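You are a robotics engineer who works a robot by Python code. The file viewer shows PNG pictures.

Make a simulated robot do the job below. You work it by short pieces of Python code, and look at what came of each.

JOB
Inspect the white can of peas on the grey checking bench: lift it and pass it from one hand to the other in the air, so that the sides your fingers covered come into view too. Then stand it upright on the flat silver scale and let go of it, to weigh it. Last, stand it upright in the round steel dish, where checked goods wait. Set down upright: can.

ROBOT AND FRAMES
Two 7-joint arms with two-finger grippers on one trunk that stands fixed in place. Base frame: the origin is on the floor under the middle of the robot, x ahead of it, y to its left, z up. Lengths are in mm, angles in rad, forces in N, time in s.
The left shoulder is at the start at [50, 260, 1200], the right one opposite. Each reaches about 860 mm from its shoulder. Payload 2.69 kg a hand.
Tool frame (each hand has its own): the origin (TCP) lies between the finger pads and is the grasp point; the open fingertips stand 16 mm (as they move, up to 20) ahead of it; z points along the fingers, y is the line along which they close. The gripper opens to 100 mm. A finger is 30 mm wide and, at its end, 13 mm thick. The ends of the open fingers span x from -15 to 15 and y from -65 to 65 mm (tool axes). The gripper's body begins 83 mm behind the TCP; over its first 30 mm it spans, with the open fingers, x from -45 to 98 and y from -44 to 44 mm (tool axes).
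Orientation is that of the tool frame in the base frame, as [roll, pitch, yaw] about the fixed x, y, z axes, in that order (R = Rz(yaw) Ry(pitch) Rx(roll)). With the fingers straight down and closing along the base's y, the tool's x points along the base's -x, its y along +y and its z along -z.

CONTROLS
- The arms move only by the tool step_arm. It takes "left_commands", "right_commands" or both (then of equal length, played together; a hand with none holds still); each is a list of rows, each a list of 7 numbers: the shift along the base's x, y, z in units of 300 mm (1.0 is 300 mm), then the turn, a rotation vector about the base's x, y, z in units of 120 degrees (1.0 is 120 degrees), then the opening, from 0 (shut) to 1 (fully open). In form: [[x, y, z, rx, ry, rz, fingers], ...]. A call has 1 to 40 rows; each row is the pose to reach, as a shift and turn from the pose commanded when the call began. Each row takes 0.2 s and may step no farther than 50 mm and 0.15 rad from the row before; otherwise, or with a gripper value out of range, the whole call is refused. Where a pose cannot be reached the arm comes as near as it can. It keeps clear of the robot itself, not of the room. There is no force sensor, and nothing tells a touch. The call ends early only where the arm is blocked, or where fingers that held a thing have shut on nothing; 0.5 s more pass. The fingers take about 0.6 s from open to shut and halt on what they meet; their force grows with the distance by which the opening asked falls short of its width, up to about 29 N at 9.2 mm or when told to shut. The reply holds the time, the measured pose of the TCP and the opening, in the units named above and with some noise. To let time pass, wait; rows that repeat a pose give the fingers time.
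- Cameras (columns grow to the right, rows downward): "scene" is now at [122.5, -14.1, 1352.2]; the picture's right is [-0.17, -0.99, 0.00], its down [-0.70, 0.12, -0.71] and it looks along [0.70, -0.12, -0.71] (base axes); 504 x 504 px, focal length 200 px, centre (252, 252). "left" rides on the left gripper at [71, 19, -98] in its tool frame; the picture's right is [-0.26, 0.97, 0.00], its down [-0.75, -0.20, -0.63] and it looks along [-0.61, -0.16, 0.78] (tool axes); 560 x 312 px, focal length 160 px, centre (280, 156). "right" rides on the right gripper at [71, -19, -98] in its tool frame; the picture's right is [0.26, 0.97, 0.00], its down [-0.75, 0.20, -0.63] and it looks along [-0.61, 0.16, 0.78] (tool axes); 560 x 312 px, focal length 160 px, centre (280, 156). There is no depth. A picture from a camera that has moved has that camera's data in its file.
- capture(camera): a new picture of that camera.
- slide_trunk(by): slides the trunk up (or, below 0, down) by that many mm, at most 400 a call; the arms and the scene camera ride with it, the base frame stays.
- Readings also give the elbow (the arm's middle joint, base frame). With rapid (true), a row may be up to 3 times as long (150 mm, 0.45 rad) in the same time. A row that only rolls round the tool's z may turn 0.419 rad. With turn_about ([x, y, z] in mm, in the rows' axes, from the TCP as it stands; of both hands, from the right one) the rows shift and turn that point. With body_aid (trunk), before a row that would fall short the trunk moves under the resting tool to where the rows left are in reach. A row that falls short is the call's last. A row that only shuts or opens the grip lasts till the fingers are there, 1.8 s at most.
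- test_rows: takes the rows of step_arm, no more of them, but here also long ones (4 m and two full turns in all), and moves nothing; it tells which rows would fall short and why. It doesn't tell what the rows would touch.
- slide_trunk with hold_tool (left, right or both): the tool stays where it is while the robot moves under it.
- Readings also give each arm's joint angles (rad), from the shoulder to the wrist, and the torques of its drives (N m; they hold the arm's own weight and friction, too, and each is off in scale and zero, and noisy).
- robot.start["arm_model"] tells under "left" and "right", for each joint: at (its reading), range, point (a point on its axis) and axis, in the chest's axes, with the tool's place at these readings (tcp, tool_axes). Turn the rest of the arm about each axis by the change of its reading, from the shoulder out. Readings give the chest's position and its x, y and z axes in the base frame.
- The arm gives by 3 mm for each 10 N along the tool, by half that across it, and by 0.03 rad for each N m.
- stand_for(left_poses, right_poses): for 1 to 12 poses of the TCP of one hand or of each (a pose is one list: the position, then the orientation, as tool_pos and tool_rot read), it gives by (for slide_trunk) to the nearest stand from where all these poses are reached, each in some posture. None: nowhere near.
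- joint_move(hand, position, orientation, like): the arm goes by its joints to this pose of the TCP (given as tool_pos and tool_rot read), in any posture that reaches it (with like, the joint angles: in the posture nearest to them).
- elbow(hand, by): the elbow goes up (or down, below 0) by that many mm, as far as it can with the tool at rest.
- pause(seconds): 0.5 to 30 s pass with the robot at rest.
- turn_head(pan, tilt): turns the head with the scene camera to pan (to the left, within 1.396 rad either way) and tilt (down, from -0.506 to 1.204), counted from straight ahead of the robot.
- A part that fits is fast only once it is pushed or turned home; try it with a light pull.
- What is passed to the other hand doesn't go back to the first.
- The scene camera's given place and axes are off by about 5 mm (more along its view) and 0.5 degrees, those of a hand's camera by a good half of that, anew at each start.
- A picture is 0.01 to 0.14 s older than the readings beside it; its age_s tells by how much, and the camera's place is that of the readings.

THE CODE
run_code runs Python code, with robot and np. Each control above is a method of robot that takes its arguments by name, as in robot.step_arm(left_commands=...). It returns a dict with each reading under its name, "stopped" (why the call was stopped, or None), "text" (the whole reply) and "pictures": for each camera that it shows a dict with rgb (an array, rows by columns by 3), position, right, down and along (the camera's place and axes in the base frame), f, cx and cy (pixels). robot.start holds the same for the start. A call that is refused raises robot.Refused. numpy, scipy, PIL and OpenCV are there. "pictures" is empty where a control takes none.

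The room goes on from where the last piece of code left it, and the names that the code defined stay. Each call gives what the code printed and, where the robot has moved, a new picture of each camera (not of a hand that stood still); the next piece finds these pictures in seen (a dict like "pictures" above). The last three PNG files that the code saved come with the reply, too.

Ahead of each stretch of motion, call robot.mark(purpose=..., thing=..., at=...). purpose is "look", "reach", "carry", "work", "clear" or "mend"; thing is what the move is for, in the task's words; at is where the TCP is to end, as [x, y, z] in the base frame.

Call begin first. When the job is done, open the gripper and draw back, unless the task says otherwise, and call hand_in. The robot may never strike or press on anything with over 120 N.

Request:
begin()

```text
The code runs in /workdir/runs/start0.
t: 0.0
left_tool_pos: [375.0, 22.0, 1168.4]
left_tool_rot: [3.141, 0.0, -3.141]
left_grip_width: 100.0
left_joint angles: [2.014, 0.304, -1.522, 1.787, -1.117, 1.651, -1.628]
left_joint torques: [14.02, 2.57, 7.83, -1.28, 0.12, 0.16, -0.02]
left_elbow: [339.9, 340.5, 1337.9]
right_tool_pos: [373.8, -242.9, 1171.8]
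right_tool_rot: [3.14, 0.0, 3.14]
right_grip_width: 99.9
right_joint angles: [1.895, 0.951, -1.363, 2.061, -1.164, 1.885, -1.944]
right_joint torques: [11.38, -2.51, 6.41, -1.36, -0.27, 0.21, 0.12]
right_elbow: [244.4, -516.3, 1268.9]
trunk travel left (down, up): [-258.0, 65.0]
chest position: [-0.0, 0.2, 1199.7]
chest axes: [[1.0, -0.0004, 0.0], [0.0004, 1.0, 0.0], [0.0, 0.0, 1.0]]
head pan, tilt: [-0.169, 0.787]
at 0 s; pictures: scene, right, left
```

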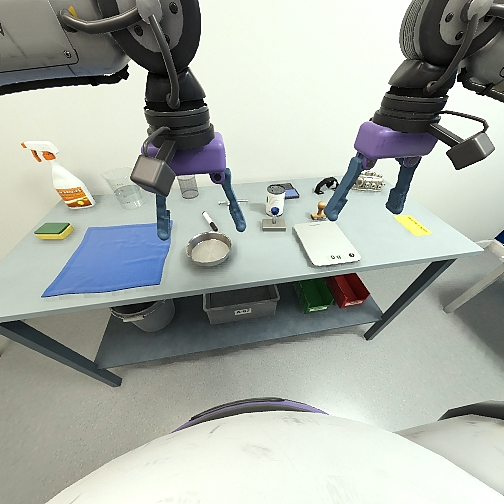

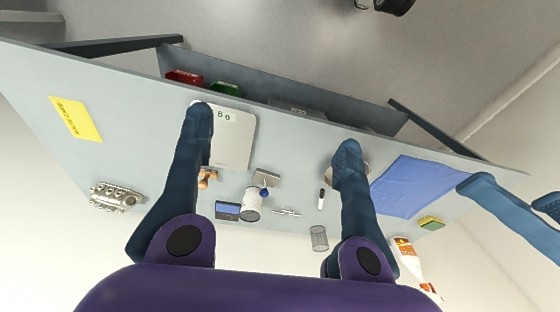

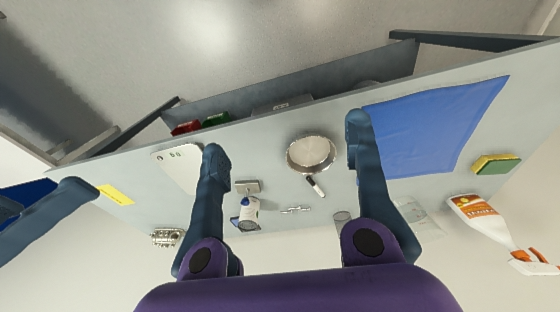

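```python
from PIL import Image
import json
S=robot.start
print(S.keys())
for k,v in S['pictures'].items():
    print(k,{a:(b if a!='rgb' else b.shape) for a,b in v.items()})
print(S['arm_model'])
def crop(p,box,sc,name):
    im=Image.fromarray(p['rgb']).crop(box); im=im.resize((im.width*sc,im.height*sc),Image.BICUBIC); im.save(name)
P=S['pictures']
crop(P['scene'],(170,160,390,290),6,'a.png')
crop(P['right'],(170,80,390,240),6,'b.png')
crop(P['left'],(140,110,360,250),6,'c.png')
```

```text
dict_keys(['stopped', 'text', 't', 'left_tool_pos', 'left_tool_rot', 'left_grip_width', 'left_joint angles', 'left_joint torques', 'left_elbow', 'right_tool_pos', 'right_tool_rot', 'right_grip_width', 'right_joint angles', 'right_joint torques', 'right_elbow', 'trunk travel left (down, up)', 'chest position', 'chest axes', 'head pan, tilt', 'pictures', 'arm_model'])
scene {'position': array([ 122.5,  -14.1, 1352.2]), 'right': array([-0.1687, -0.9857,  0.    ]), 'down': array([-0.6984,  0.1196, -0.7057]), 'along': array([ 0.6956, -0.1191, -0.7085]), 'f': 199.7, 'cx': 252.0, 'cy': 252.0, 'age_s': 0.045, 'rgb': (504, 504, 3)}
right {'position': array([ 302.9, -262.7, 1270.7]), 'right': array([-0.2559,  0.9667,  0.0014]), 'down': array([0.7514, 0.1981, 0.6294]), 'along': array([ 0.6082,  0.1621, -0.777 ]), 'f': 160.3, 'cx': 280.0, 'cy': 156.0, 'age_s': 0.027, 'rgb': (312, 560, 3)}
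left {'position': array([ 306.4,   41.4, 1264.9]), 'right': array([ 2.576e-01,  9.663e-01, -3.000e-04]), 'down': array([ 0.7509, -0.1999,  0.6294]), 'along': array([ 0.608 , -0.1623, -0.7771]), 'f': 160.3, 'cx': 280.0, 'cy': 156.0, 'age_s': 0.026, 'rgb': (312, 560, 3)}
{'left': {'at': [2.01411, 0.30369, -1.52175, 1.78722, -1.11701, 1.65108, -1.62839], 'range': [[-1.15192, 2.96706], [-0.40143, 2.56563], [-2.56563, 2.56563], [0.03491, 2.51327], [-2.86234, 2.86234], [-2.00713, 2.00713], [-3.00197, 3.00197]], 'point': [[50.0, 191.4, 0.0], [50.0, 260.0, 0.0], [135.3, 289.6, 40.5], [339.5, 339.6, 138.5], [363.3, 239.5, 155.5], [375.9, 22.9, 173.0], [375.9, 22.9, 118.0]], 'axis': [[0.0, -1.0, 0.0], [-0.4289, 0.0, 0.9034], [-0.862, -0.299, -0.4093], [0.4416, -0.0468, -0.896], [-0.0578, 0.9951, -0.0805], [0.9983, 0.058, -0.0002], [0.0002, 0.0003, 1.0]], 'slides': [False, False, False, False, False, False, False], 'tcp': [375.8, 22.9, -32.0], 'tool_axes': [[-1.0, -0.0004, 0.0002], [-0.0004, 1.0, -0.0003], [-0.0002, -0.0003, -1.0]]}, 'right': {'at': [1.8956, 0.95051, -1.3624, 2.06088, -1.16413, 1.88478, -1.94465], 'range': [[-1.15192, 2.96706], [-0.40143, 2.56563], [-2.56563, 2.56563], [0.03491, 2.51327], [-2.86234, 2.86234], [-2.00713, 2.00713], [-3.00197, 3.00197]], 'point': [[50.0, -191.4, 0.0], [50.0, -260.0, 0.0], [104.5, -340.6, 18.4], [245.6, -517.1, 70.2], [297.4, -435.5, 109.4], [373.2, -243.0, 176.8], [373.2, -243.0, 121.8]], 'axis': [[0.0, -1.0, 0.0], [0.319, 0.0, -0.9477], [0.5509, -0.8137, 0.1855], [-0.4717, -0.1202, 0.8735], [0.3482, 0.8848, 0.3098], [-0.9306, 0.366, 0.0008], [-0.0004, 0.0011, -1.0]], 'slides': [False, False, False, False, False, False, False], 'tcp': [373.1, -242.8, -28.2], 'tool_axes': [[-1.0, 0.0009, 0.0004], [0.0009, 1.0, 0.0011], [-0.0004, 0.0011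, -1.0]]}}
at 0 s; pictures: a.png, b.png, c.png
```

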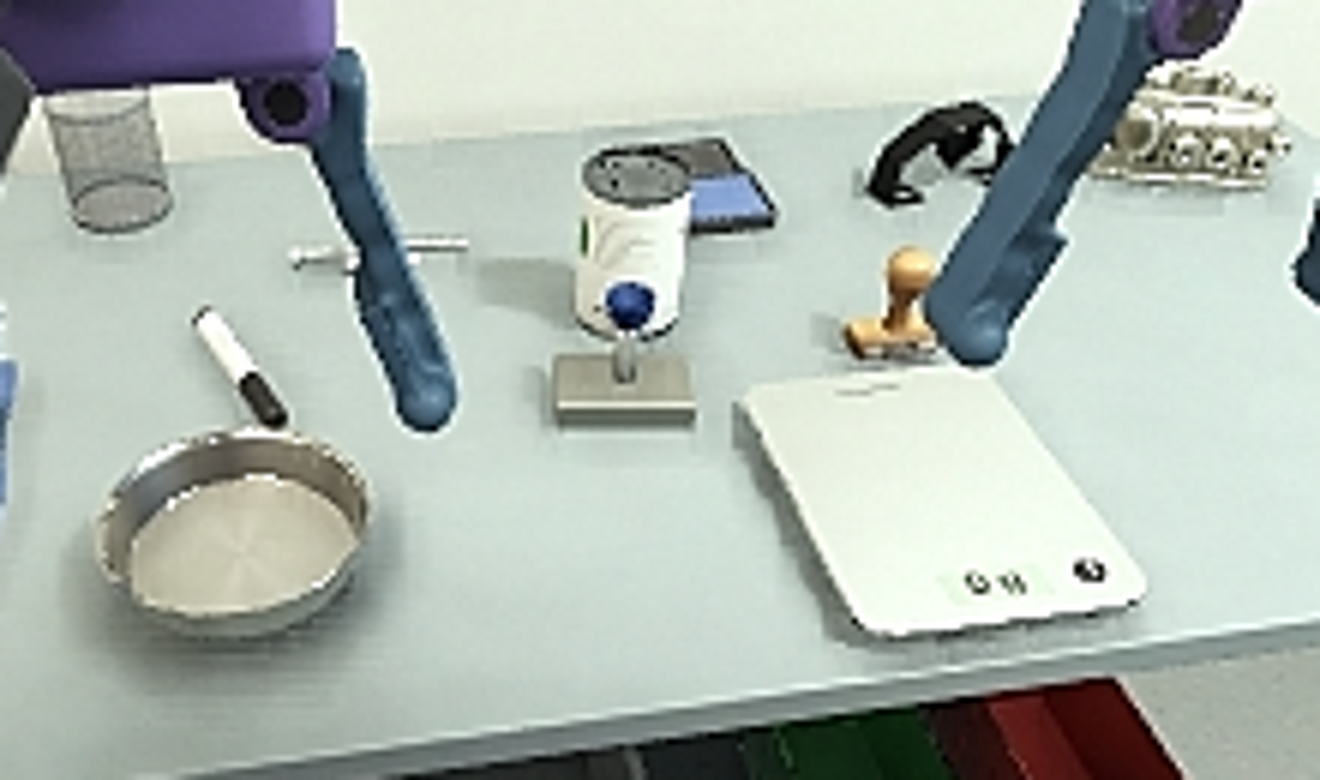

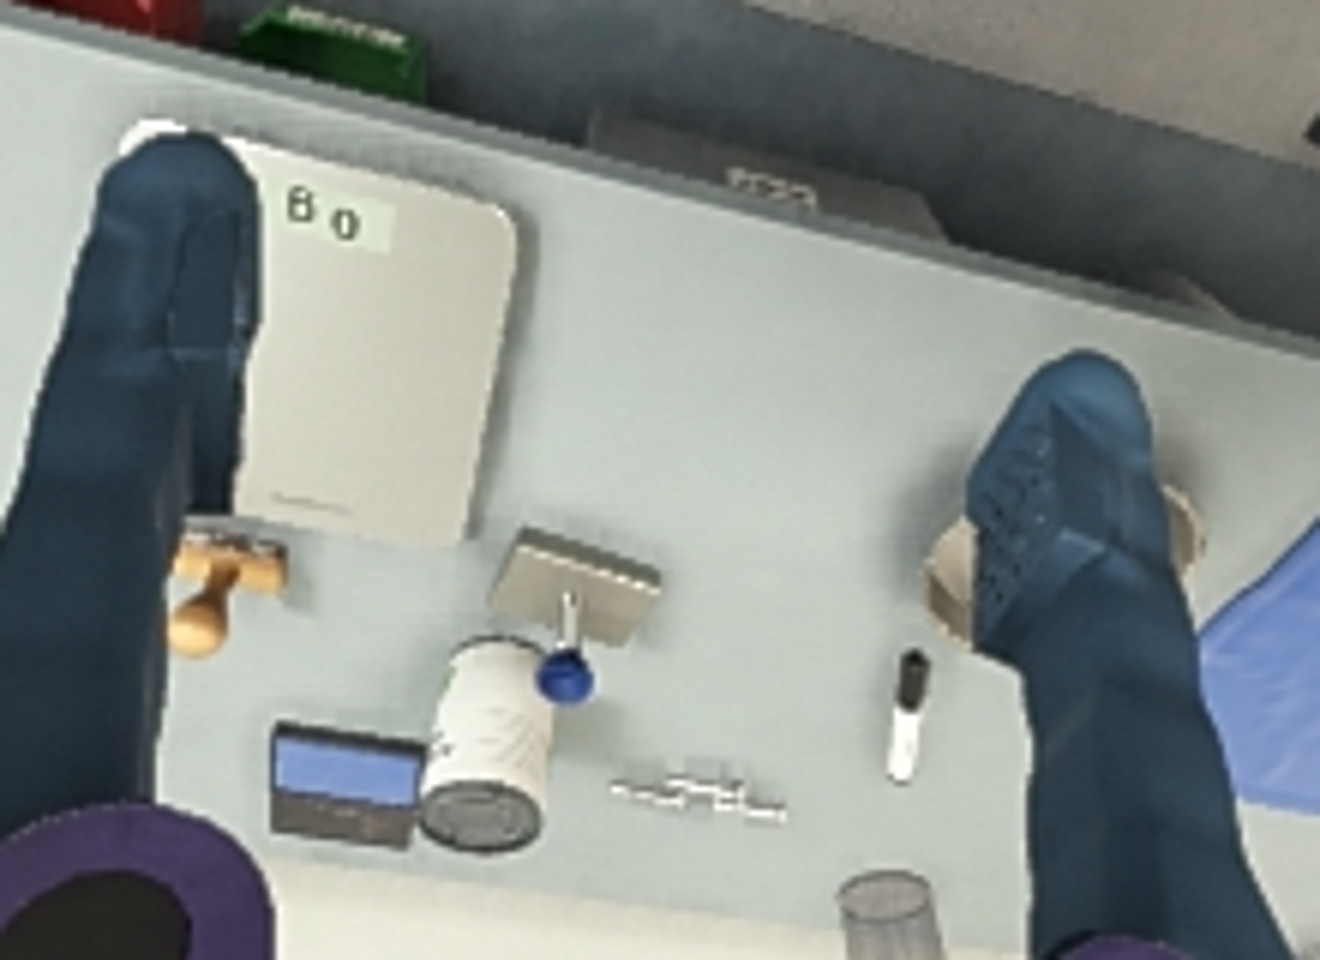

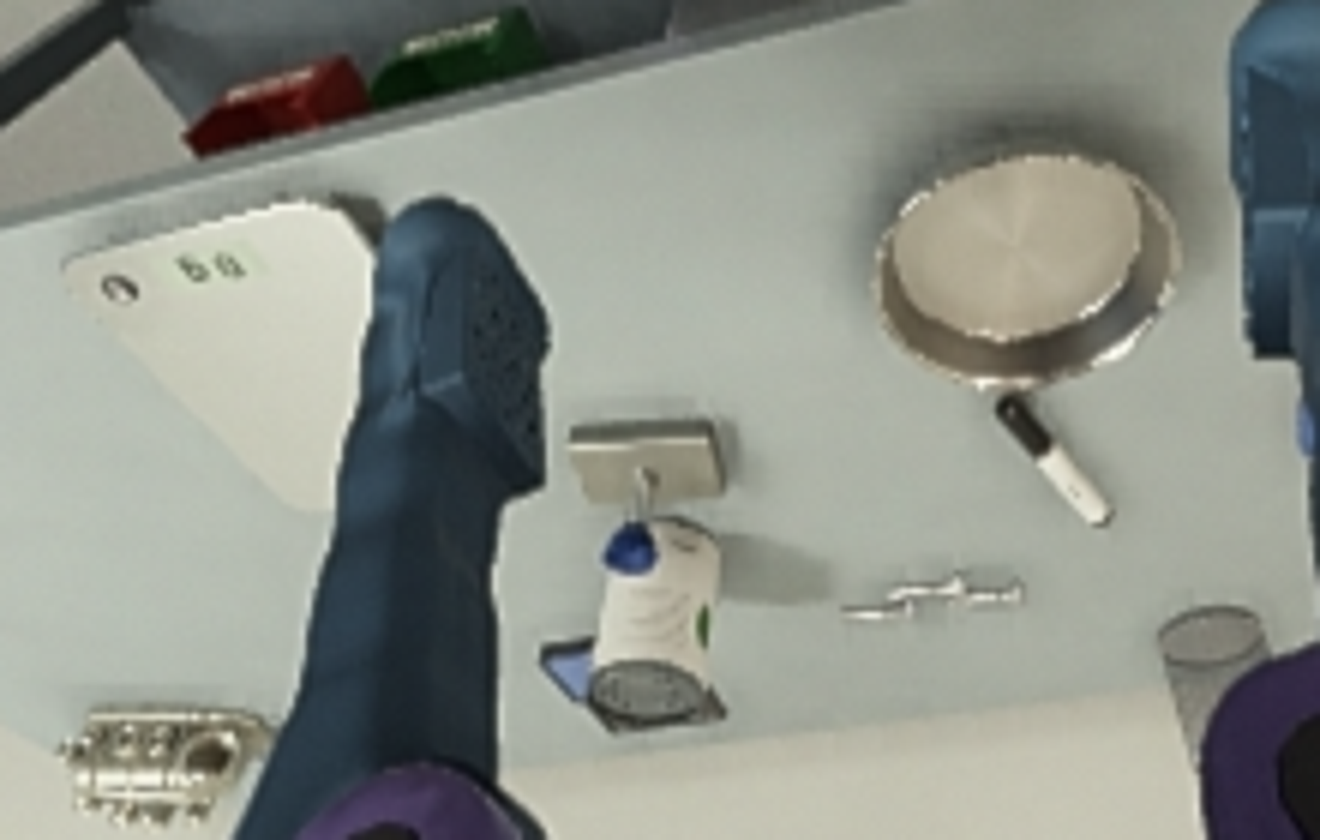

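```python
def ray(p,u,v):
    d=p['along']+p['right']*(u-p['cx'])/p['f']+p['down']*(v-p['cy'])/p['f']
    return np.array(p['position'],float),d/np.linalg.norm(d)
def tri(obs):
    A=np.zeros((3,3));b=np.zeros(3);rs=[ray(*o) for o in obs]
    for o,d in rs:
        M=np.eye(3)-np.outer(d,d);A+=M;b+=M@o
    x=np.linalg.solve(A,b)
    return x.round(1),[round(float(np.linalg.norm(np.cross(x-o,d))),1) for o,d in rs]
def proj(p,X):
    d=np.array(X,float)-p['position'];z=d@p['along']
    return np.stack([p['cx']+p['f']*(d@p['right'])/z,p['cy']+p['f']*(d@p['down'])/z],-1)
def onz(p,u,v,z):
    o,d=ray(p,u,v);return (o+d*(z-o[2])/d[2]).round(1)
s=lambda u,v:(P['scene'],170+u/6,160+v/6)
r=lambda u,v:(P['right'],170+u/6,80+v/6)
l=lambda u,v:(P['left'],140+u/6,110+v/6)
print('can top',tri([s(636,176),r(481,817),l(647,692)]))
print('knob',tri([s(630,305),r(565,677),l(629,547)]))
print('stamp fl top',tri([s(556,402),r(660,588),l(712,440)]))
print('stamp fr top',tri([s(696,403),r(518,545),l(569,445)]))
print('stamp fl bot',tri([s(557,424),r(658,570),l(711,420)]))
print('stamp fr bot',tri([s(694,425),r(523,526),l(572,425)]))
print('digit 0',tri([s(977,583),r(345,224),l(231,266)]))
print('g',tri([s(1013,583),r(301,205),l(192,269)]))
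print('button',tri([s(1090,571),l(120,289)]))
print('dish ctr',tri([s(246,550),l(1015,243)]))
print('pen black end',tri([s(276,420),r(915,655),l(1005,400)]))
print('pen white end',tri([s(203,315),r(900,778),l(1103,520)]))
print('wood knob',tri([s(911,270),r(196,630)]))
crop(P['scene'],(250,175,310,240),16,'a.png')
crop(P['right'],(225,160,295,230),14,'b.png')
crop(P['left'],(220,170,280,240),14,'c.png')
```

```text
can top (array([ 843.5, -231.5,  958.5]), [4.4, 1.4, 3.3])
knob (array([ 736.3, -203.3,  929.5]), [3.6, 1.3, 3.2])
stamp fl top (array([ 718.2, -153.5,  871.5]), [5.3, 3.0, 3.9])
stamp fr top (array([ 704.7, -242.7,  869. ]), [5.7, 1.8, 4.2])
stamp fl bot (array([ 717.2, -154.9,  855.7]), [4.4, 1.7, 3.3])
stamp fr bot (array([ 701. , -242. ,  855.3]), [5.2, 1.5, 3.8])
digit 0 (array([ 525.9, -351.6,  869.1]), [3.9, 2.4, 2.9])
g (array([ 521.1, -370.4,  870.9]), [3.5, 2.6, 2.8])
button (array([ 532.6, -430.3,  858.5]), [1.5, 1.5])
dish ctr (array([624.9,  47.4, 863.6]), [4.7, 4.7])
pen black end (array([738.8,  24.8, 865.7]), [4.4, 0.2, 4.2])
pen white end (array([868.4,  70.9, 867. ]), [4.0, 1.4, 3.8])
wood knob (array([ 756.2, -403.1,  923.5]), [0.3, 0.3])
at 0 s; pictures: a.png, b.png, c.png
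```

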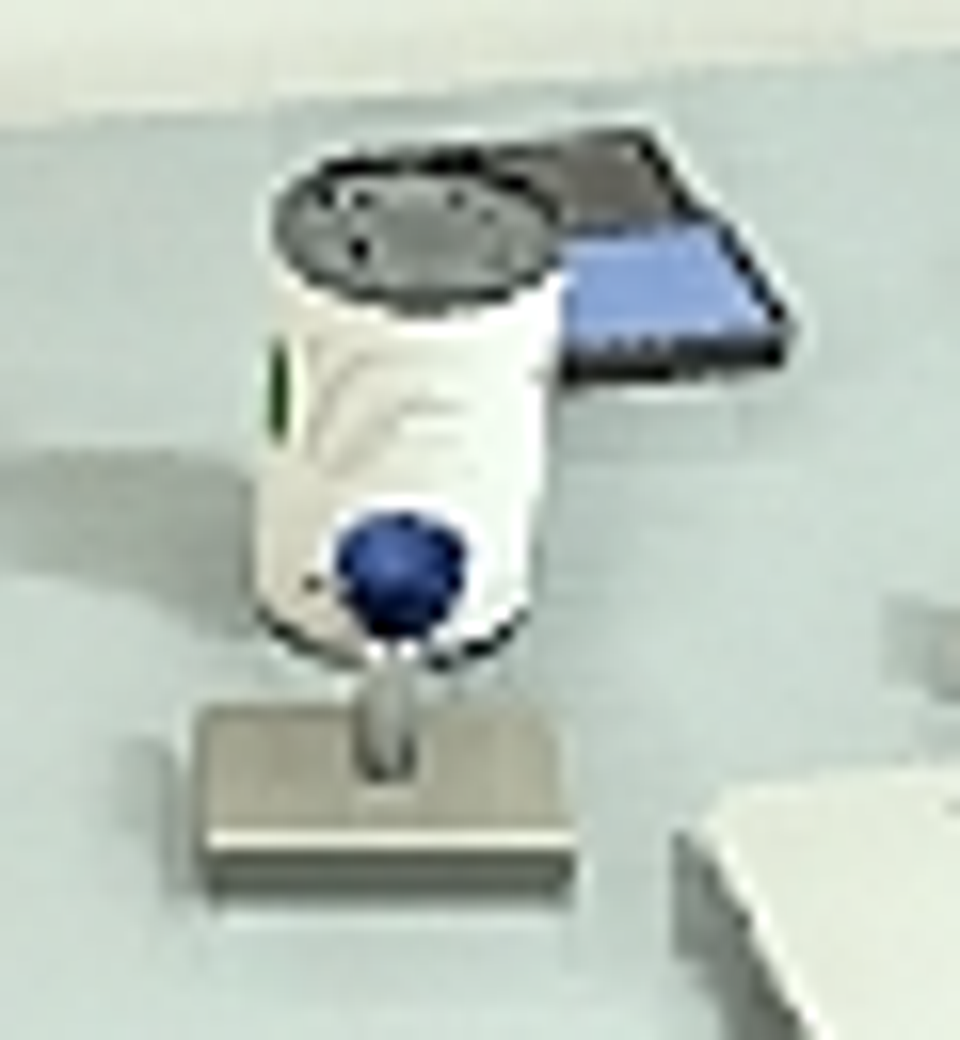

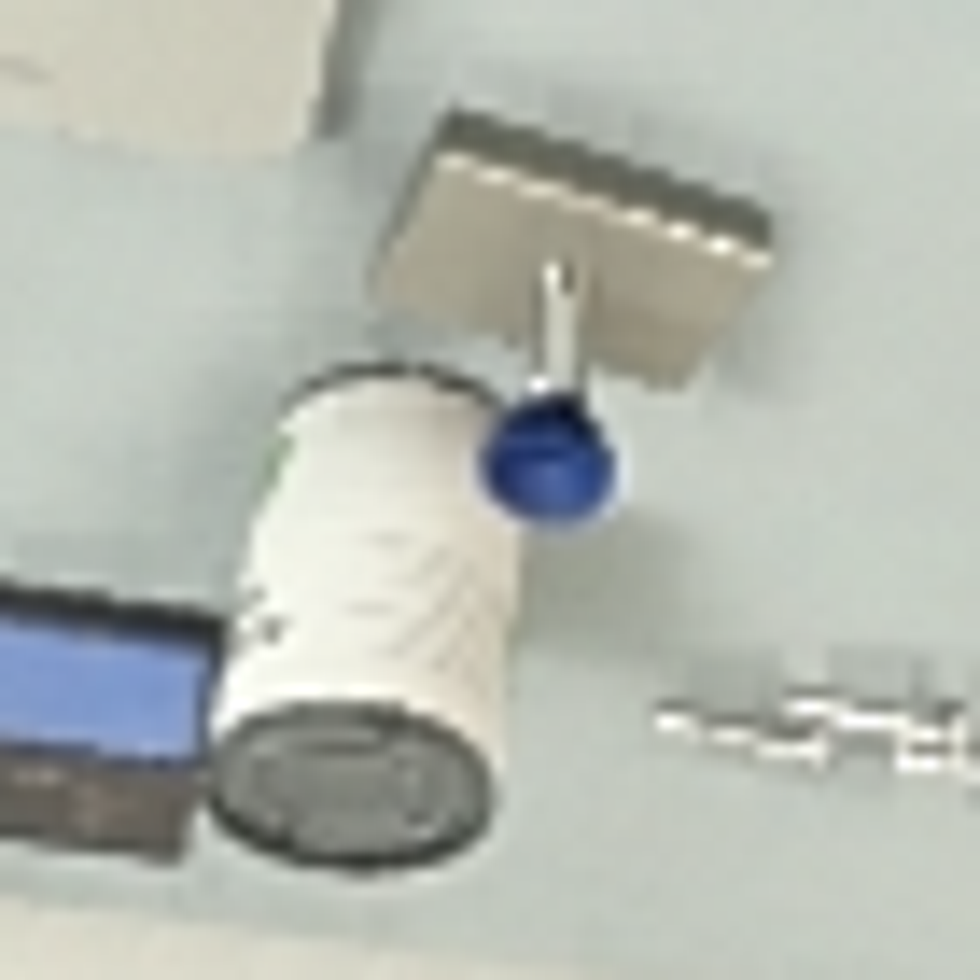

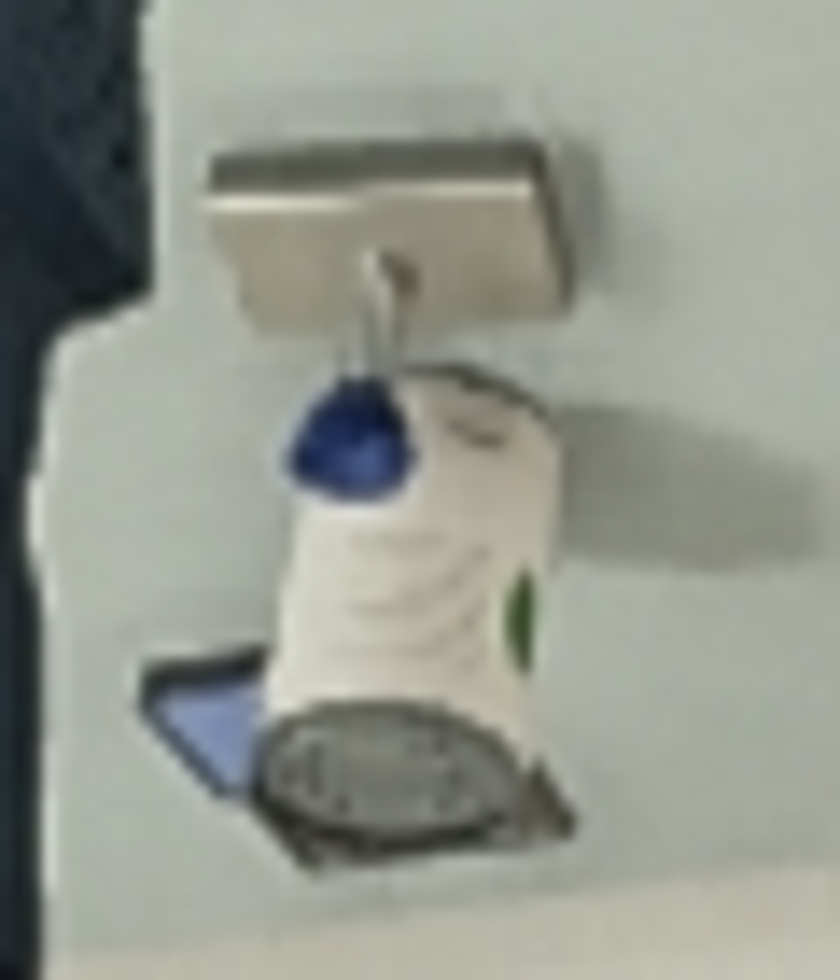

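```python
from scipy.spatial.transform import Rotation as Rot, Slerp
from scipy.optimize import least_squares
for n,(u,v) in dict(fl=(738,388),fr=(988,366),nr=(1158,598),nl=(866,638)).items(): print('scale s',n,onz(*s(u,v),866))
for n,(u,v) in dict(fl=(463,552),nr=(125,110),nl=(525,205)).items(): print('scale r',n,onz(*r(u,v),866))
for n,(u,v) in dict(fr=(298,518),nr=(52,262),nl=(330,192)).items(): print('scale l',n,onz(*l(u,v),866))
print(tri([s(738,388),r(463,552)]),tri([s(866,638),r(525,205),l(330,192)]),tri([s(1158,598),r(125,110),l(52,262)]),tri([s(988,366),l(298,518)]))
# dish rim
for z in (880,890,900):
    print(z,[tuple(onz(*s(u,v),z)[:2]) for u,v in [(98,540),(372,505),(250,430),(220,618)]],[tuple(onz(*l(u,v),z)[:2]) for u,v in [(1180,255),(875,290),(1010,388),(1040,153)]])
print('bench edge',[tuple(onz(P['scene'],u,v,850)) for u,v in [(0,317),(250,281),(482,249),(385,176),(60,198)]])
AM=S['arm_model']
def fk(h,q,chest=(0,0,1200),full=False):
    m=AM[h];R=np.eye(3);t=np.zeros(3);pts=[]
    for i in range(7):
        a=np.array(m['axis'][i]);a=a/np.linalg.norm(a);p=np.array(m['point'][i])
        pts.append(R@p+t+chest)
        Ri=Rot.from_rotvec(a*(q[i]-m['at'][i])).as_matrix()
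        t=R@(p-Ri@p)+t;R=R@Ri
    T=R@np.array(m['tcp'])+t+chest;RR=R@np.array(m['tool_axes']).T
    return (T,RR,np.array(pts)) if full else (T,RR)
for h in ('left','right'):
    T,R,pts=fk(h,np.zeros(7),full=True);print(h,T.round(),R.round(2),pts.round())
print([m for m in dir(robot) if not m.startswith('_')])
```

```text
scale s fl [ 723.6 -282.5  866. ]
scale s fr [ 718.5 -457.1  866. ]
scale s nr [ 502.6 -451.9  866. ]
scale s nl [ 502.2 -281.9  866. ]
scale r fl [ 719.6 -271.8  866. ]
scale r nr [ 496.4 -442.8  866. ]
scale r nl [ 495.5 -273.6  866. ]
scale l fr [ 726.7 -446.9  866. ]
scale l nr [ 502.3 -441.3  866. ]
scale l nl [ 501.  -273.7  866. ]
(array([ 698.7, -271.4,  886.2]), [0.0, 0.0]) (array([ 497.2, -274.6,  869.6]), [4.7, 3.3, 4.0]) (array([ 500.2, -445.3,  865.9]), [5.0, 3.7, 3.9]) (array([ 765.2, -491.7,  828.7]), [0.6, 0.6])
880 [(np.float64(632.8), np.float64(123.1)), (np.float64(635.7), np.float64(-31.5)), (np.float64(716.4), np.float64(36.2)), (np.float64(561.9), np.float64(56.2))] [(np.float64(638.6), np.float64(130.8)), (np.float64(621.3), np.float64(-23.8)), (np.float64(711.6), np.float64(33.3)), (np.float64(560.2), np.float64(70.2))]
890 [(np.float64(622.0), np.float64(120.2)), (np.float64(624.8), np.float64(-31.1)), (np.float64(703.9), np.float64(35.1)), (np.float64(552.6), np.float64(54.7))] [(np.float64(630.0), np.float64(128.5)), (np.float64(613.1), np.float64(-22.1)), (np.float64(701.1), np.float64(33.5)), (np.float64(553.6), np.float64(69.5))]
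900 [(np.float64(611.2), np.float64(117.3)), (np.float64(613.9), np.float64(-30.8)), (np.float64(691.3), np.float64(34.1)), (np.float64(543.3), np.float64(53.2))] [(np.float64(621.3), np.float64(126.1)), (np.float64(604.9), np.float64(-20.4)), (np.float64(690.5), np.float64(33.7)), (np.float64(547.0), np.float64(68.7))]
bench edge [(np.float64(487.1), np.float64(608.8), np.float64(850.0)), (np.float64(491.5), np.float64(-71.0), np.float64(850.0)), (np.float64(490.8), np.float64(-918.0), np.float64(850.0)), (np.float64(1091.7), np.float64(-951.4), np.float64(850.0)), (np.float64(1137.9), np.float64(758.4), np.float64(850.0))]
left [ 50. 260. 345.] [[-1.  0.  0.]
 [ 0.  1. -0.]
 [-0. -0. -1.]] [[  50.  191. 1200.]
 [  50.  260. 1200.]
 [  50.  260. 1101.]
 [  70.  260.  870.]
 [  50.  260.  768.]
 [  50.  260.  550.]
 [  50.  260.  495.]]
right [  50. -260.  345.] [[-1.  0. -0.]
 [ 0.  1.  0.]
 [ 0.  0. -1.]] [[  50. -191. 1200.]
 [  50. -260. 1200.]
 [  50. -260. 1101.]
 [  70. -260.  870.]
 [  50. -260.  768.]
 [  50. -260.  550.]
 [  50. -260.  495.]]
['Refused', 'start']
at 0 s; pictures: none, as the robot has not moved
```

```python
def Rtool(yaw,tilt,roll=0):
    # yaw: heading of the fingers, tilt: below horizontal, roll 0: camera side (tool x) up; degrees
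    y,t=np.radians([yaw,tilt])
    z=np.array([np.cos(y)*np.cos(t),np.sin(y)*np.cos(t),-np.sin(t)])
    x=np.array([np.cos(y)*np.sin(t),np.sin(y)*np.sin(t),np.cos(t)])
    return np.column_stack([x,np.cross(z,x),z])@Rot.from_euler('z',roll,degrees=True).as_matrix()
def rpy(R): return Rot.from_matrix(R).as_euler('xyz').tolist()
def pose(p,R): return [float(a) for a in p]+rpy(R)
def ik(h,p,R,q0,cz=1200,marg=0.03,w=0.5):
    rg=np.array(AM[h]['range']);lo=rg[:,0]+marg;hi=rg[:,1]-marg
    q0=np.clip(q0,lo+1e-4,hi-1e-4)
    def f(q):
        T,RR=fk(h,q,(0,0,cz));return np.r_[T-p,300*Rot.from_matrix(RR@R.T).as_rotvec(),w*(q-q0)]
    s_=least_squares(f,q0,bounds=(lo,hi),max_nfev=60)
    return s_.x,float(np.linalg.norm(s_.fun[:6]))
import time
t0=time.time()
for pt in [(610,-362),(595,-345),(585,-330)]:
  for tilt in (0,10,20,30,40):
    out=[]
    for yaw in (-45,-55,-65):
        r_=robot.stand_for(left_poses=[pose([pt[0],pt[1],930],Rtool(yaw,tilt))])
        out.append(r_.get('by',r_) if isinstance(r_,dict) else r_)
    print(pt,tilt,out)
print(r_,time.time()-t0)
```

```text
code4:23: UserWarning: Gimbal lock detected. Setting third angle to zero since it is not possible to uniquely determine all angles.
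  r_=robot.stand_for(left_poses=[pose([pt[0],pt[1],930],Rtool(yaw,tilt))])
(610, -362) 0 [None, None, None]
(610, -362) 10 [None, None, None]
(610, -362) 20 [None, None, None]
(610, -362) 30 [None, None, None]
(610, -362) 40 [None, None, None]
(595, -345) 0 [None, -200.0, None]
(595, -345) 10 [None, -200.0, None]
(595, -345) 20 [None, None, None]
(595, -345) 30 [None, None, None]
(595, -345) 40 [None, None, None]
(585, -330) 0 [-200.0, -200.0, -200.0]
(585, -330) 10 [-200.0, -200.0, -200.0]
(585, -330) 20 [-200.0, -200.0, -200.0]
(585, -330) 30 [None, None, None]
(585, -330) 40 [None, None, None]
{'stopped': None, 'text': 'by: None', 'by': None, 'pictures': {}} 1.8392786979675293
at 0 s; pictures: scene
```

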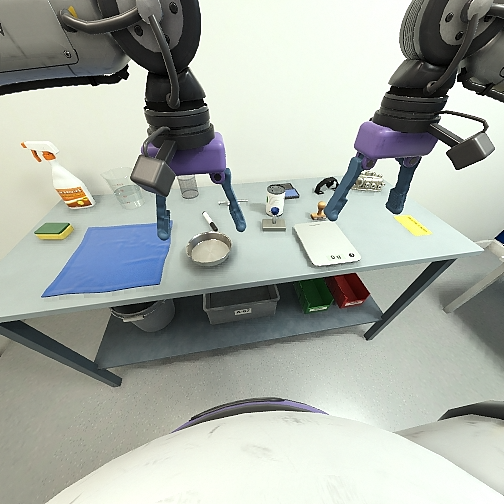

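```python
import warnings; warnings.filterwarnings('ignore')
def cropg(p,box,sc,name,g=0.65):
    a=(255*(p['rgb']/255.)**g).astype(np.uint8)
    im=Image.fromarray(a).crop(box); im=im.resize((im.width*sc,im.height*sc),Image.BICUBIC); im.save(name)
cropg(P['scene'],(115,90,265,250),7,'a.png')
cropg(P['scene'],(310,80,504,235),7,'b.png')
cropg(P['right'],(100,80,560,312),3,'c.png')
```

```text
at 0 s; pictures: a.png, b.png, c.png
```

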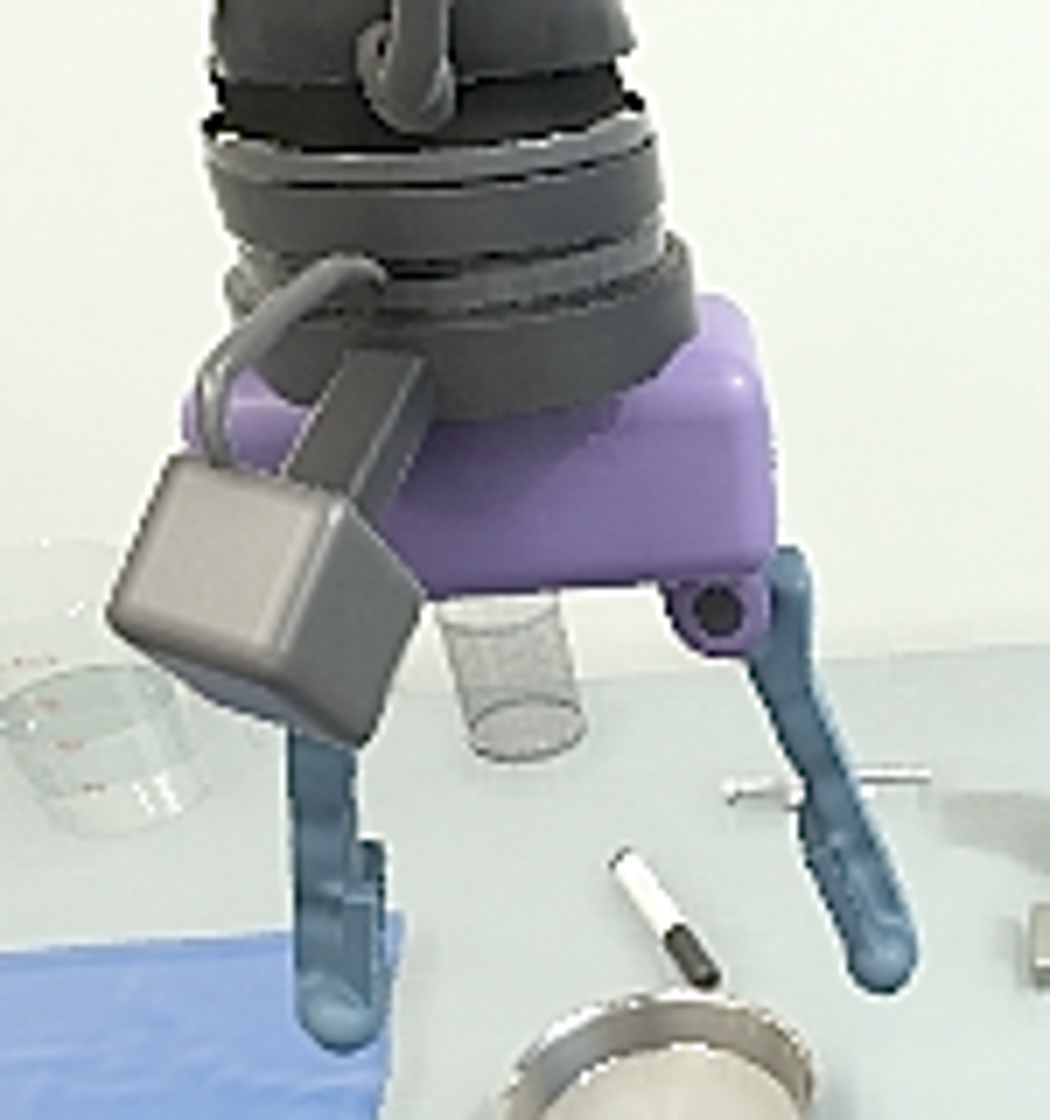

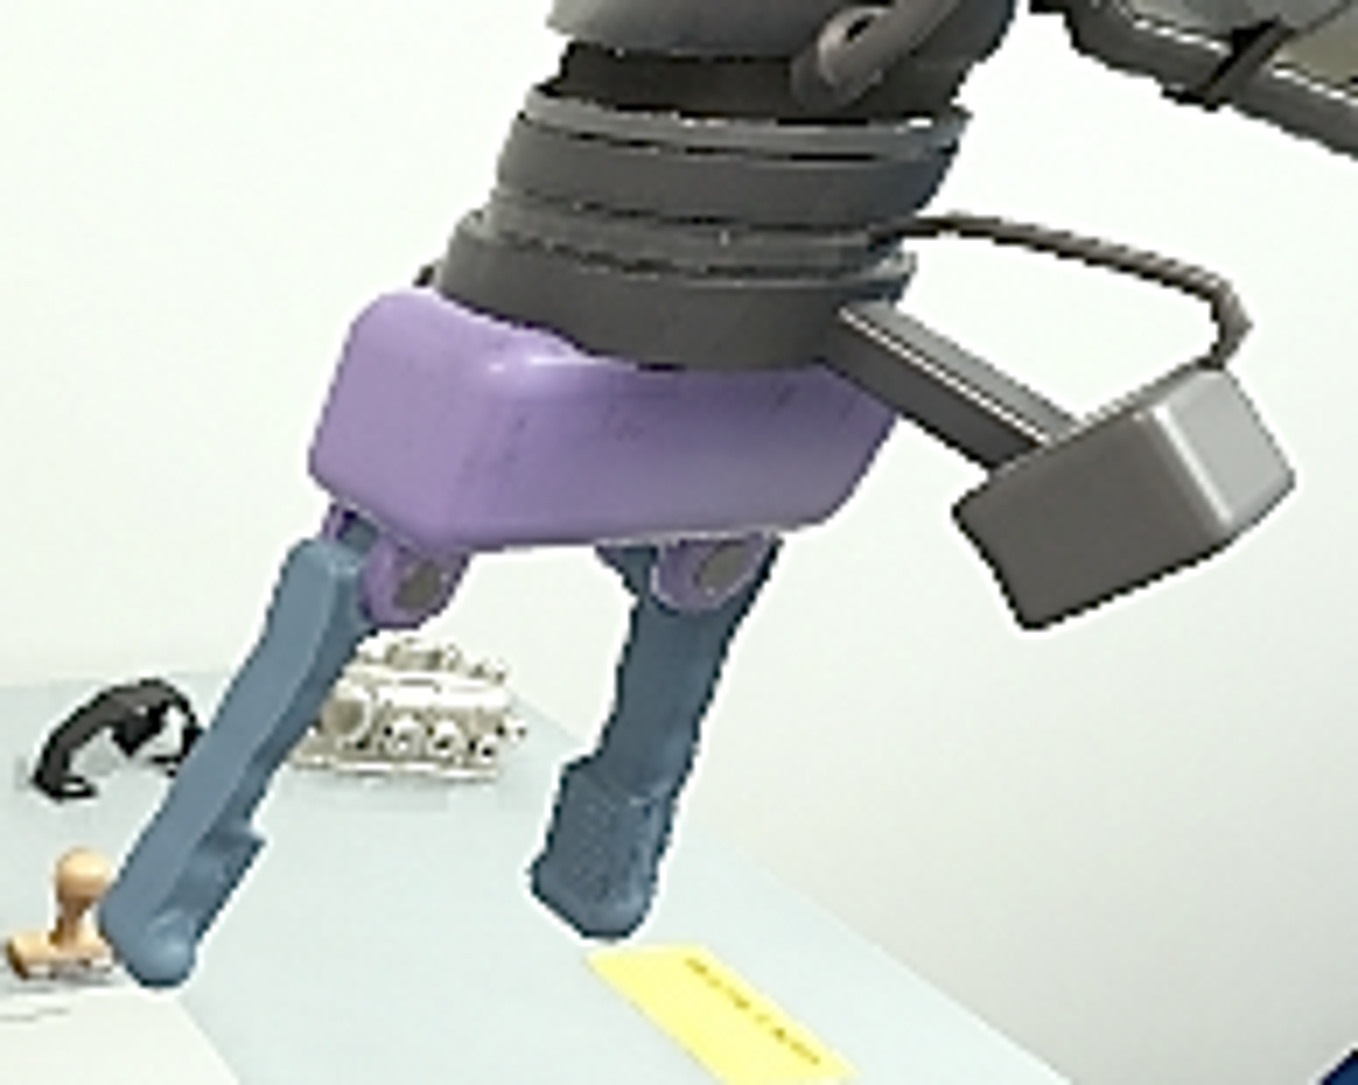

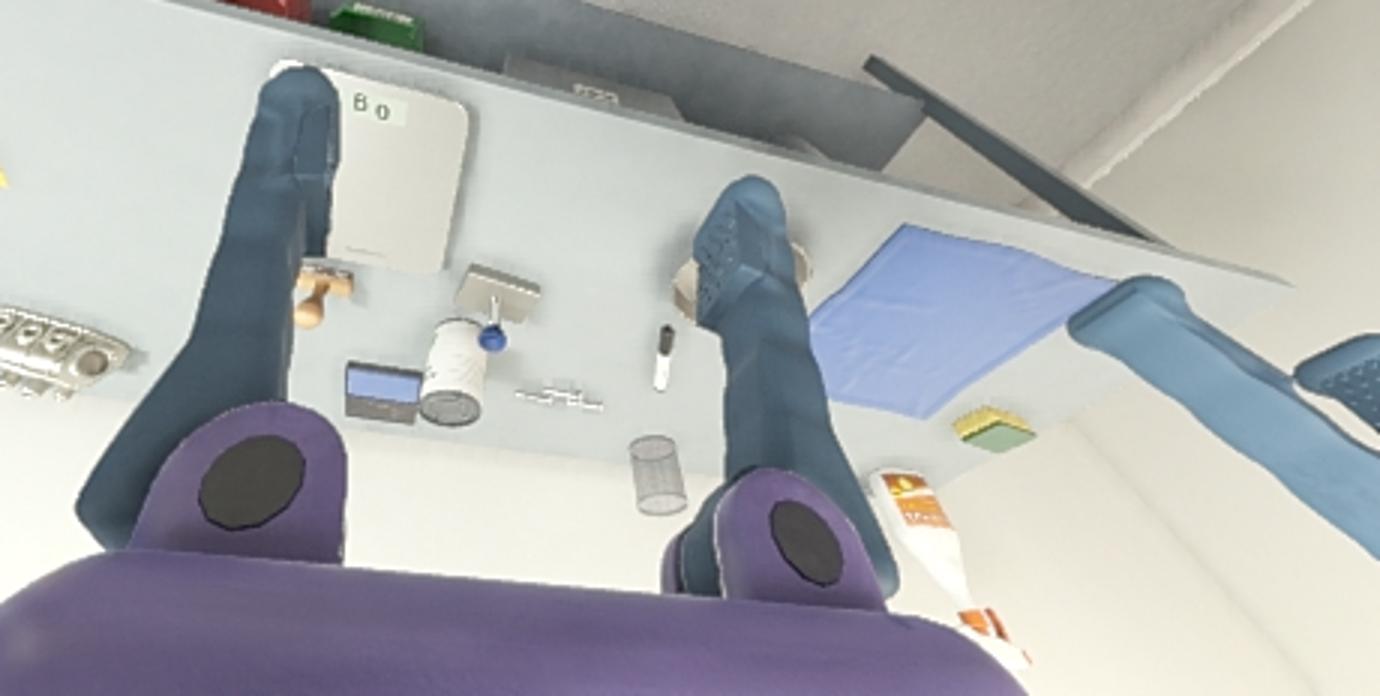

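```python
def TR(res,h): return np.array(res[h+'_tool_pos']),Rot.from_euler('xyz',res[h+'_tool_rot']).as_matrix()
def ontool(obs,h,x,res=S):
    T,R=TR(res,h);o,d=ray(*obs);o=R.T@(o-T);d=R.T@d
    return (o+d*(x-o[0])/d[0]).round(1)
sa=lambda u,v:(P['scene'],115+u/7,90+v/7)
sb=lambda u,v:(P['scene'],310+u/7,80+v/7)
rc=lambda u,v:(P['right'],100+u/3,80+v/3)
T,R=TR(S,'right')
for n,o in dict(hingeL=[sb(422,588),rc(806,542)],hingeR=[sb(722,568),rc(252,482)],padR_back_far=[sb(563,765),rc(325,255)],padR_back_near=[sb(630,795),rc(330,176)],padL_back_far=[sb(228,828),rc(697,325)],padL_back_near=[sb(263,843),rc(738,268)],padL_front_near=[sb(200,940),rc(735,203)],padR_front_far=[sb(530,880),rc(338,150)]).items():
    x,e=tri(o);print(n,(R.T@(x-T)).round(1),e,ontool(o[1],'right',15 if 'far' not in n else -15))
for n,uv in dict(hinge=(717,608),padbackA_far=(803,840),padbackA_near=(822,885),tipA=(880,990),padbackB_far=(385,842),padbackB_near=(380,897),tipB=(340,1050),frontB=(378,1020),frontA=(850,965)).items():
    print(n,ontool(sa(*uv),'left',15 if 'far' not in n else -15))
```

```text
hingeL [ 13.4  30.1 -76.4] [0.6, 0.6] [ 15.   28.6 -77.5]
hingeR [ 11.4 -35.7 -75.4] [0.7, 0.7] [ 15.  -34.8 -77.5]
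padR_back_far [-10.7 -47.2 -20.4] [0.3, 0.3] [-15.  -48.8 -15.7]
padR_back_near [ 13.8 -43.9 -25.5] [1.3, 1.3] [ 15.  -44.4 -25. ]
padL_back_far [ -6.   40.4 -19.4] [3.9, 3.9] [-15.   46.1 -16.2]
padL_back_near [ 11.2  41.3 -21.7] [0.3, 0.3] [ 15.   37.3 -27.2]
padL_front_near [12.5 48.3  2.2] [0.3, 0.3] [15.  45.6 -1.5]
padR_front_far [ -5.7 -53.1  10.1] [2.7, 2.7] [-15.  -59.7  28.1]
hinge [ 15.  -34.5 -77.3]
padbackA_far [-15.  -46.7  -9.9]
padbackA_near [ 15.  -48.5 -18.3]
tipA [ 15.  -59.2  10.5]
padbackB_far [-15.   40.5 -19. ]
padbackB_near [ 15.   36.2 -25.6]
tipB [15.  54.6 11. ]
frontB [15.  45.   4.1]
frontA [ 15.  -53.1   2.8]
at 0 s; pictures: none, as the robot has not moved
```

```python
cmd={h:[*TR(S,h),1.0] for h in ('left','right')}
def torows(h,poses):
    p0,R0,_=cmd[h]
    return [[*((np.array(p)-p0)/300).tolist(),*(Rot.from_matrix(R@R0.T).as_rotvec()/np.radians(120)).tolist(),float(g)] for p,R,g in poses]
def test(dz=0,**k):
    a={h+'_commands':torows(h,[(np.array(p,float)+[0,0,dz],R,g) for p,R,g in v]) for h,v in k.items()}
    return robot.test_rows(**a)
D=200
Rr=[([560,-260,1010],Rtool(60,70),1),([760,-231,1000],Rtool(0,30),1),([843,-231,934],Rtool(0,30),1),([830,-231,1030],Rtool(0,30),.7),([620,-120,1060],Rtool(45,30),.7),([560,-180,1110],Rtool(45,30),1),([480,-480,1100],Rtool(20,30),1)]
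r_=test(D,right=Rr);print(r_['text']);print(r_.keys())
q=np.array(AM['right']['at'])
for p,R,g in Rr:
    q,e=ik('right',np.array(p),R,q,1000);print(p,q.round(2),round(e,1),fk('right',q,(0,0,1000),True)[2][3].round())
q0=np.array([1.5,-0.3,-1.5,0.7,-0.5,0.3,-1.1])
for cz in (1020,1000,970,945):
  for tilt in (10,15,20):
    o=[]
    for pt in [(600,-350),(595,-345),(590,-340),(580,-345),(585,-335)]:
        best=min(((ik('left',np.array([*pt,912]),Rtool(y,tilt),q0,cz,w=0.05)[::-1]+(y,)) for y in (-56,-60)),key=lambda a:a[0])
        o.append((round(best[0],1),best[2],best[1][[1,3]].round(2).tolist()))
    print(cz,tilt,o)
```

```text
every row is in reach
dict_keys(['stopped', 'text', 'every row is in reach', 'pictures'])
[560, -260, 1010] [ 1.93  0.81 -1.5   1.42 -1.24  1.61 -0.37] 0.0 [ 276. -486. 1086.]
[760, -231, 1000] [ 1.68  0.58 -1.43  1.29 -2.28  1.02  0.87] 0.0 [ 336. -423. 1033.]
[843, -231, 934] [ 1.58  0.33 -1.43  0.77 -2.23  0.75  0.66] 0.0 [ 369. -348. 1005.]
[830, -231, 1030] [ 1.72  0.33 -1.39  0.77 -2.14  0.9   0.56] 0.0 [ 365. -347. 1051.]
[620, -120, 1060] [ 1.64  0.73 -1.17  1.64 -1.64  0.97  0.17] 0.0 [ 307. -466. 1025.]
[560, -180, 1110] [ 1.71  0.92 -1.08  1.77 -1.5   1.1   0.15] 0.0 [ 261. -511. 1038.]
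[480, -480, 1100] [ 1.72  1.59 -1.07  1.8  -1.33  1.16 -0.07] 0.0 [  61. -590. 1011.]
1020 10 [(13.9, -60, [-0.37, 0.78]), (7.2, -60, [-0.37, 0.79]), (0.5, -60, [-0.37, 0.79]), (0.7, -60, [-0.37, 0.83]), (0.0, -60, [-0.37, 0.85])]
1020 15 [(16.5, -60, [-0.37, 0.79]), (9.8, -60, [-0.37, 0.79]), (3.2, -60, [-0.37, 0.8]), (3.4, -60, [-0.37, 0.83]), (0.0, -56, [-0.36, 0.86])]
1020 20 [(20.8, -60, [-0.37, 0.79]), (14.2, -60, [-0.37, 0.8]), (7.6, -60, [-0.37, 0.8]), (7.9, -60, [-0.37, 0.84]), (1.1, -60, [-0.37, 0.81])]
1000 10 [(12.6, -60, [-0.37, 0.79]), (5.9, -60, [-0.37, 0.79]), (0.0, -60, [-0.37, 0.81]), (0.0, -60, [-0.37, 0.84]), (0.0, -60, [-0.37, 0.87])]
1000 15 [(15.5, -60, [-0.37, 0.79]), (8.9, -60, [-0.37, 0.8]), (2.3, -60, [-0.37, 0.81]), (2.6, -60, [-0.37, 0.84]), (0.0, -60, [-0.35, 0.85])]
1000 20 [(20.2, -60, [-0.37, 0.79]), (13.6, -60, [-0.37, 0.8]), (7.1, -60, [-0.37, 0.81]), (7.4, -60, [-0.37, 0.84]), (0.6, -60, [-0.37, 0.81])]
970 10 [(11.4, -60, [-0.37, 0.79]), (4.8, -60, [-0.37, 0.8]), (0.0, -60, [-0.37, 0.82]), (0.0, -60, [-0.37, 0.86]), (0.0, -60, [-0.37, 0.89])]
970 15 [(14.9, -60, [-0.37, 0.8]), (8.3, -60, [-0.37, 0.8]), (1.7, -60, [-0.37, 0.81]), (2.0, -60, [-0.37, 0.84]), (0.0, -60, [-0.35, 0.86])]
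970 20 [(20.0, -60, [-0.37, 0.79]), (13.5, -60, [-0.37, 0.8]), (7.0, -60, [-0.37, 0.81]), (7.2, -60, [-0.37, 0.84]), (0.5, -60, [-0.37, 0.82])]
945 10 [(11.2, -60, [-0.37, 0.8]), (4.5, -60, [-0.37, 0.8]), (0.0, -60, [-0.37, 0.83]), (0.0, -60, [-0.37, 0.86]), (0.0, -56, [-0.37, 0.92])]
945 15 [(15.1, -60, [-0.37, 0.79]), (8.5, -60, [-0.37, 0.8]), (1.9, -60, [-0.37, 0.81]), (2.2, -60, [-0.37, 0.84]), (0.0, -60, [-0.35, 0.86])]
945 20 [(20.5, -60, [-0.37, 0.79]), (14.0, -60, [-0.37, 0.8]), (7.5, -60, [-0.37, 0.8]), (7.8, -60, [-0.37, 0.84]), (1.1, -60, [-0.37, 0.81])]
at 0 s; pictures: scene
```

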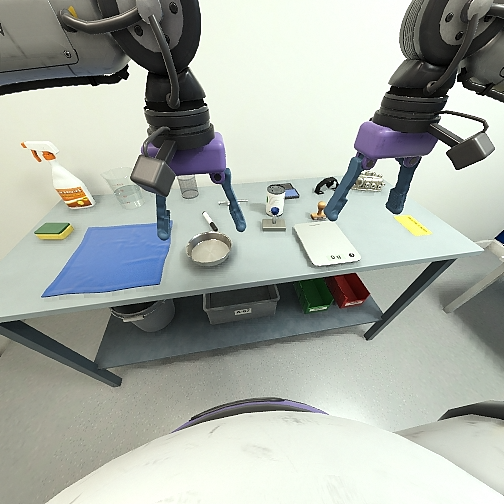

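```python
for tgt in [(585,-335),(590,-340),(595,-345)]:
    Rr=[([560,-260,1010],Rtool(60,70),1),([760,-231,1000],Rtool(0,30),1),([620,-120,1060],Rtool(45,30),.7),([620,-120,1060],Rtool(45,30),.7),([560,-180,1110],Rtool(45,30),1),([480,-480,1100],Rtool(20,30),1),([480,-480,1100],Rtool(20,30),1),([480,-480,1100],Rtool(20,30),1),([480,-480,1100],Rtool(20,30),1),([480,-480,1100],Rtool(20,30),1),([480,-480,1100],Rtool(20,30),1)]
    Ll=[([450,20,1010],Rtool(-90,60),1),([530,-30,1050],Rtool(-45,13),1),([530,-30,1050],Rtool(-45,13),1),([620,-120,1022],Rtool(-45,13),1),([620,-120,1022],Rtool(-45,13),.7),([620,-120,1022],Rtool(-45,13),.7),([tgt[0],tgt[1],950],Rtool(-59,13),.7),([tgt[0],tgt[1],912],Rtool(-59,13),.7),([tgt[0],tgt[1]+20,990],Rtool(-59,13),.7),([625,50,990],Rtool(-30,13),.7),([625,50,920],Rtool(-30,13),.7)]
    try: print(tgt,test(D,right=Rr,left=Ll)['text'])
    except robot.Refused as e: print(e)
q=np.array(AM['left']['at'])
for p,R,g in Ll:
    q,e=ik('left',np.array(p),R,q,1000);print(p,q.round(2),round(e,1),fk('left',q,(0,0,1000),True)[2][3].round())
```

```text
(585, -335) every row is in reach
(590, -340) every row is in reach
(595, -345) every row is in reach
[450, 20, 1010] [ 2.07  0.52 -1.64  1.68 -0.92  1.21 -0.42] 0.0 [ 311.  407. 1139.]
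[530, -30, 1050] [ 1.58  0.55 -1.28  2.01 -2.42  0.85  0.97] 0.0 [ 341.  416. 1010.]
[530, -30, 1050] [ 1.58  0.55 -1.28  2.01 -2.42  0.85  0.97] 0.0 [ 341.  416. 1010.]
[620, -120, 1022] [ 1.56  0.23 -1.36  1.54 -2.47  0.67  0.88] 0.0 [ 376.  317. 1001.]
[620, -120, 1022] [ 1.56  0.23 -1.36  1.54 -2.47  0.67  0.88] 0.0 [ 376.  317. 1001.]
[620, -120, 1022] [ 1.56  0.23 -1.36  1.54 -2.47  0.67  0.88] 0.0 [ 376.  317. 1001.]
[595, -345, 950] [ 1.56 -0.37 -1.57  0.81 -2.18  0.27  0.62] 6.9 [350. 122. 997.]
[595, -345, 912] [ 1.47 -0.37 -1.57  0.81 -2.32  0.24  0.68] 7.8 [349. 122. 971.]
[595, -325, 990] [ 1.63 -0.32 -1.54  0.87 -2.07  0.32  0.54] 0.0 [ 356.  136. 1020.]
[625, 50, 990] [ 1.42  0.62 -1.28  1.87 -2.65  0.83  1.02] 0.0 [327. 437. 965.]
[625, 50, 920] [ 1.22  0.61 -1.24  1.87 -2.83  0.78  1.03] 0.0 [316. 434. 909.]
at 0 s; pictures: scene
```

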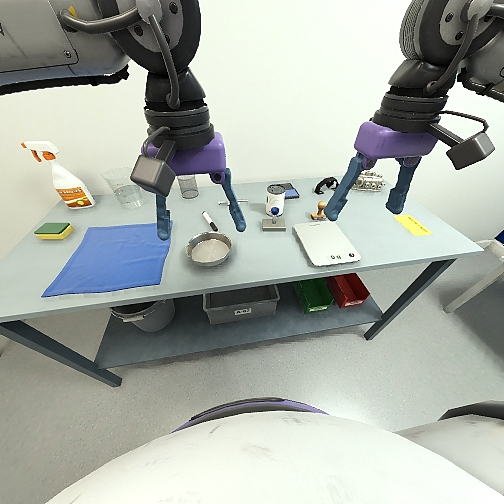

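```python
robot.mark(purpose="reach",thing="white can of peas",at=[843,-231,934])
r1=robot.slide_trunk(by=-200);print(r1['text'])
```

```text
t: 3.1
left_tool_pos: [375.8, 22.7, 968.4]
left_tool_rot: [3.141, 0.0, -3.141]
left_grip_width: 100.0
left_joint angles: [2.012, 0.304, -1.522, 1.787, -1.119, 1.651, -1.628]
left_joint torques: [13.56, 2.51, 8.24, -1.32, 0.23, 0.13, 0.1]
left_elbow: [339.9, 339.7, 1136.9]
right_tool_pos: [373.3, -243.2, 971.8]
right_tool_rot: [3.14, 0.0, 3.14]
right_grip_width: 99.9
right_joint angles: [1.895, 0.949, -1.361, 2.061, -1.164, 1.885, -1.944]
right_joint torques: [10.92, -2.24, 6.04, -1.11, -0.32, 0.13, 0.13]
right_elbow: [244.1, -516.5, 1070.4]
trunk travel left (down, up): [-58.0, 265.0]
chest position: [-0.6, -0.7, 1000.6]
chest axes: [[1.0, 0.0, -0.0001], [0.0, 1.0, 0.0], [0.0001, 0.0, 1.0]]
head pan, tilt: [-0.169, 0.787]
at 3 s; pictures: scene, right, left
```

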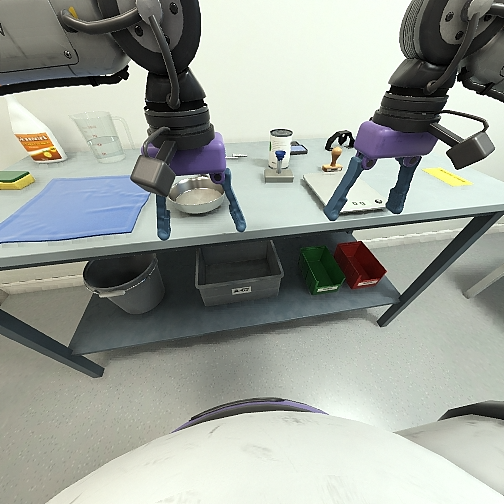

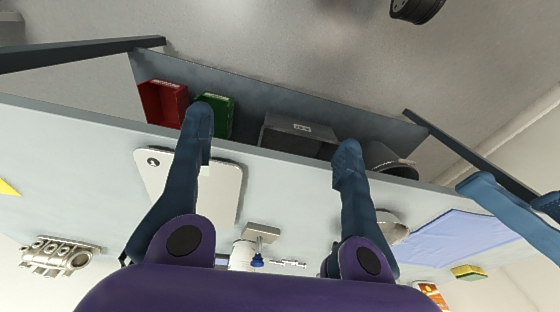

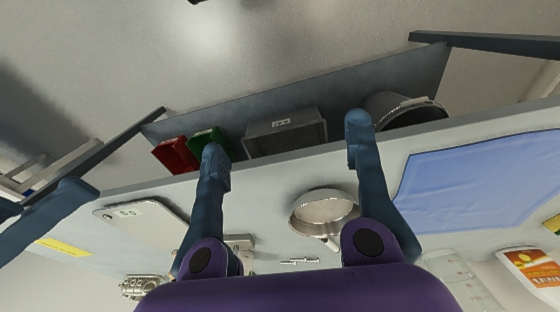

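```python
P2=dict(seen)
crop(P2['scene'],(160,115,400,225),6,'a.png')
crop(P2['right'],(120,130,320,280),6,'b.png')
crop(P2['left'],(80,170,380,280),5,'c.png')
```

```text
at 3 s; pictures: a.png, b.png, c.png
```

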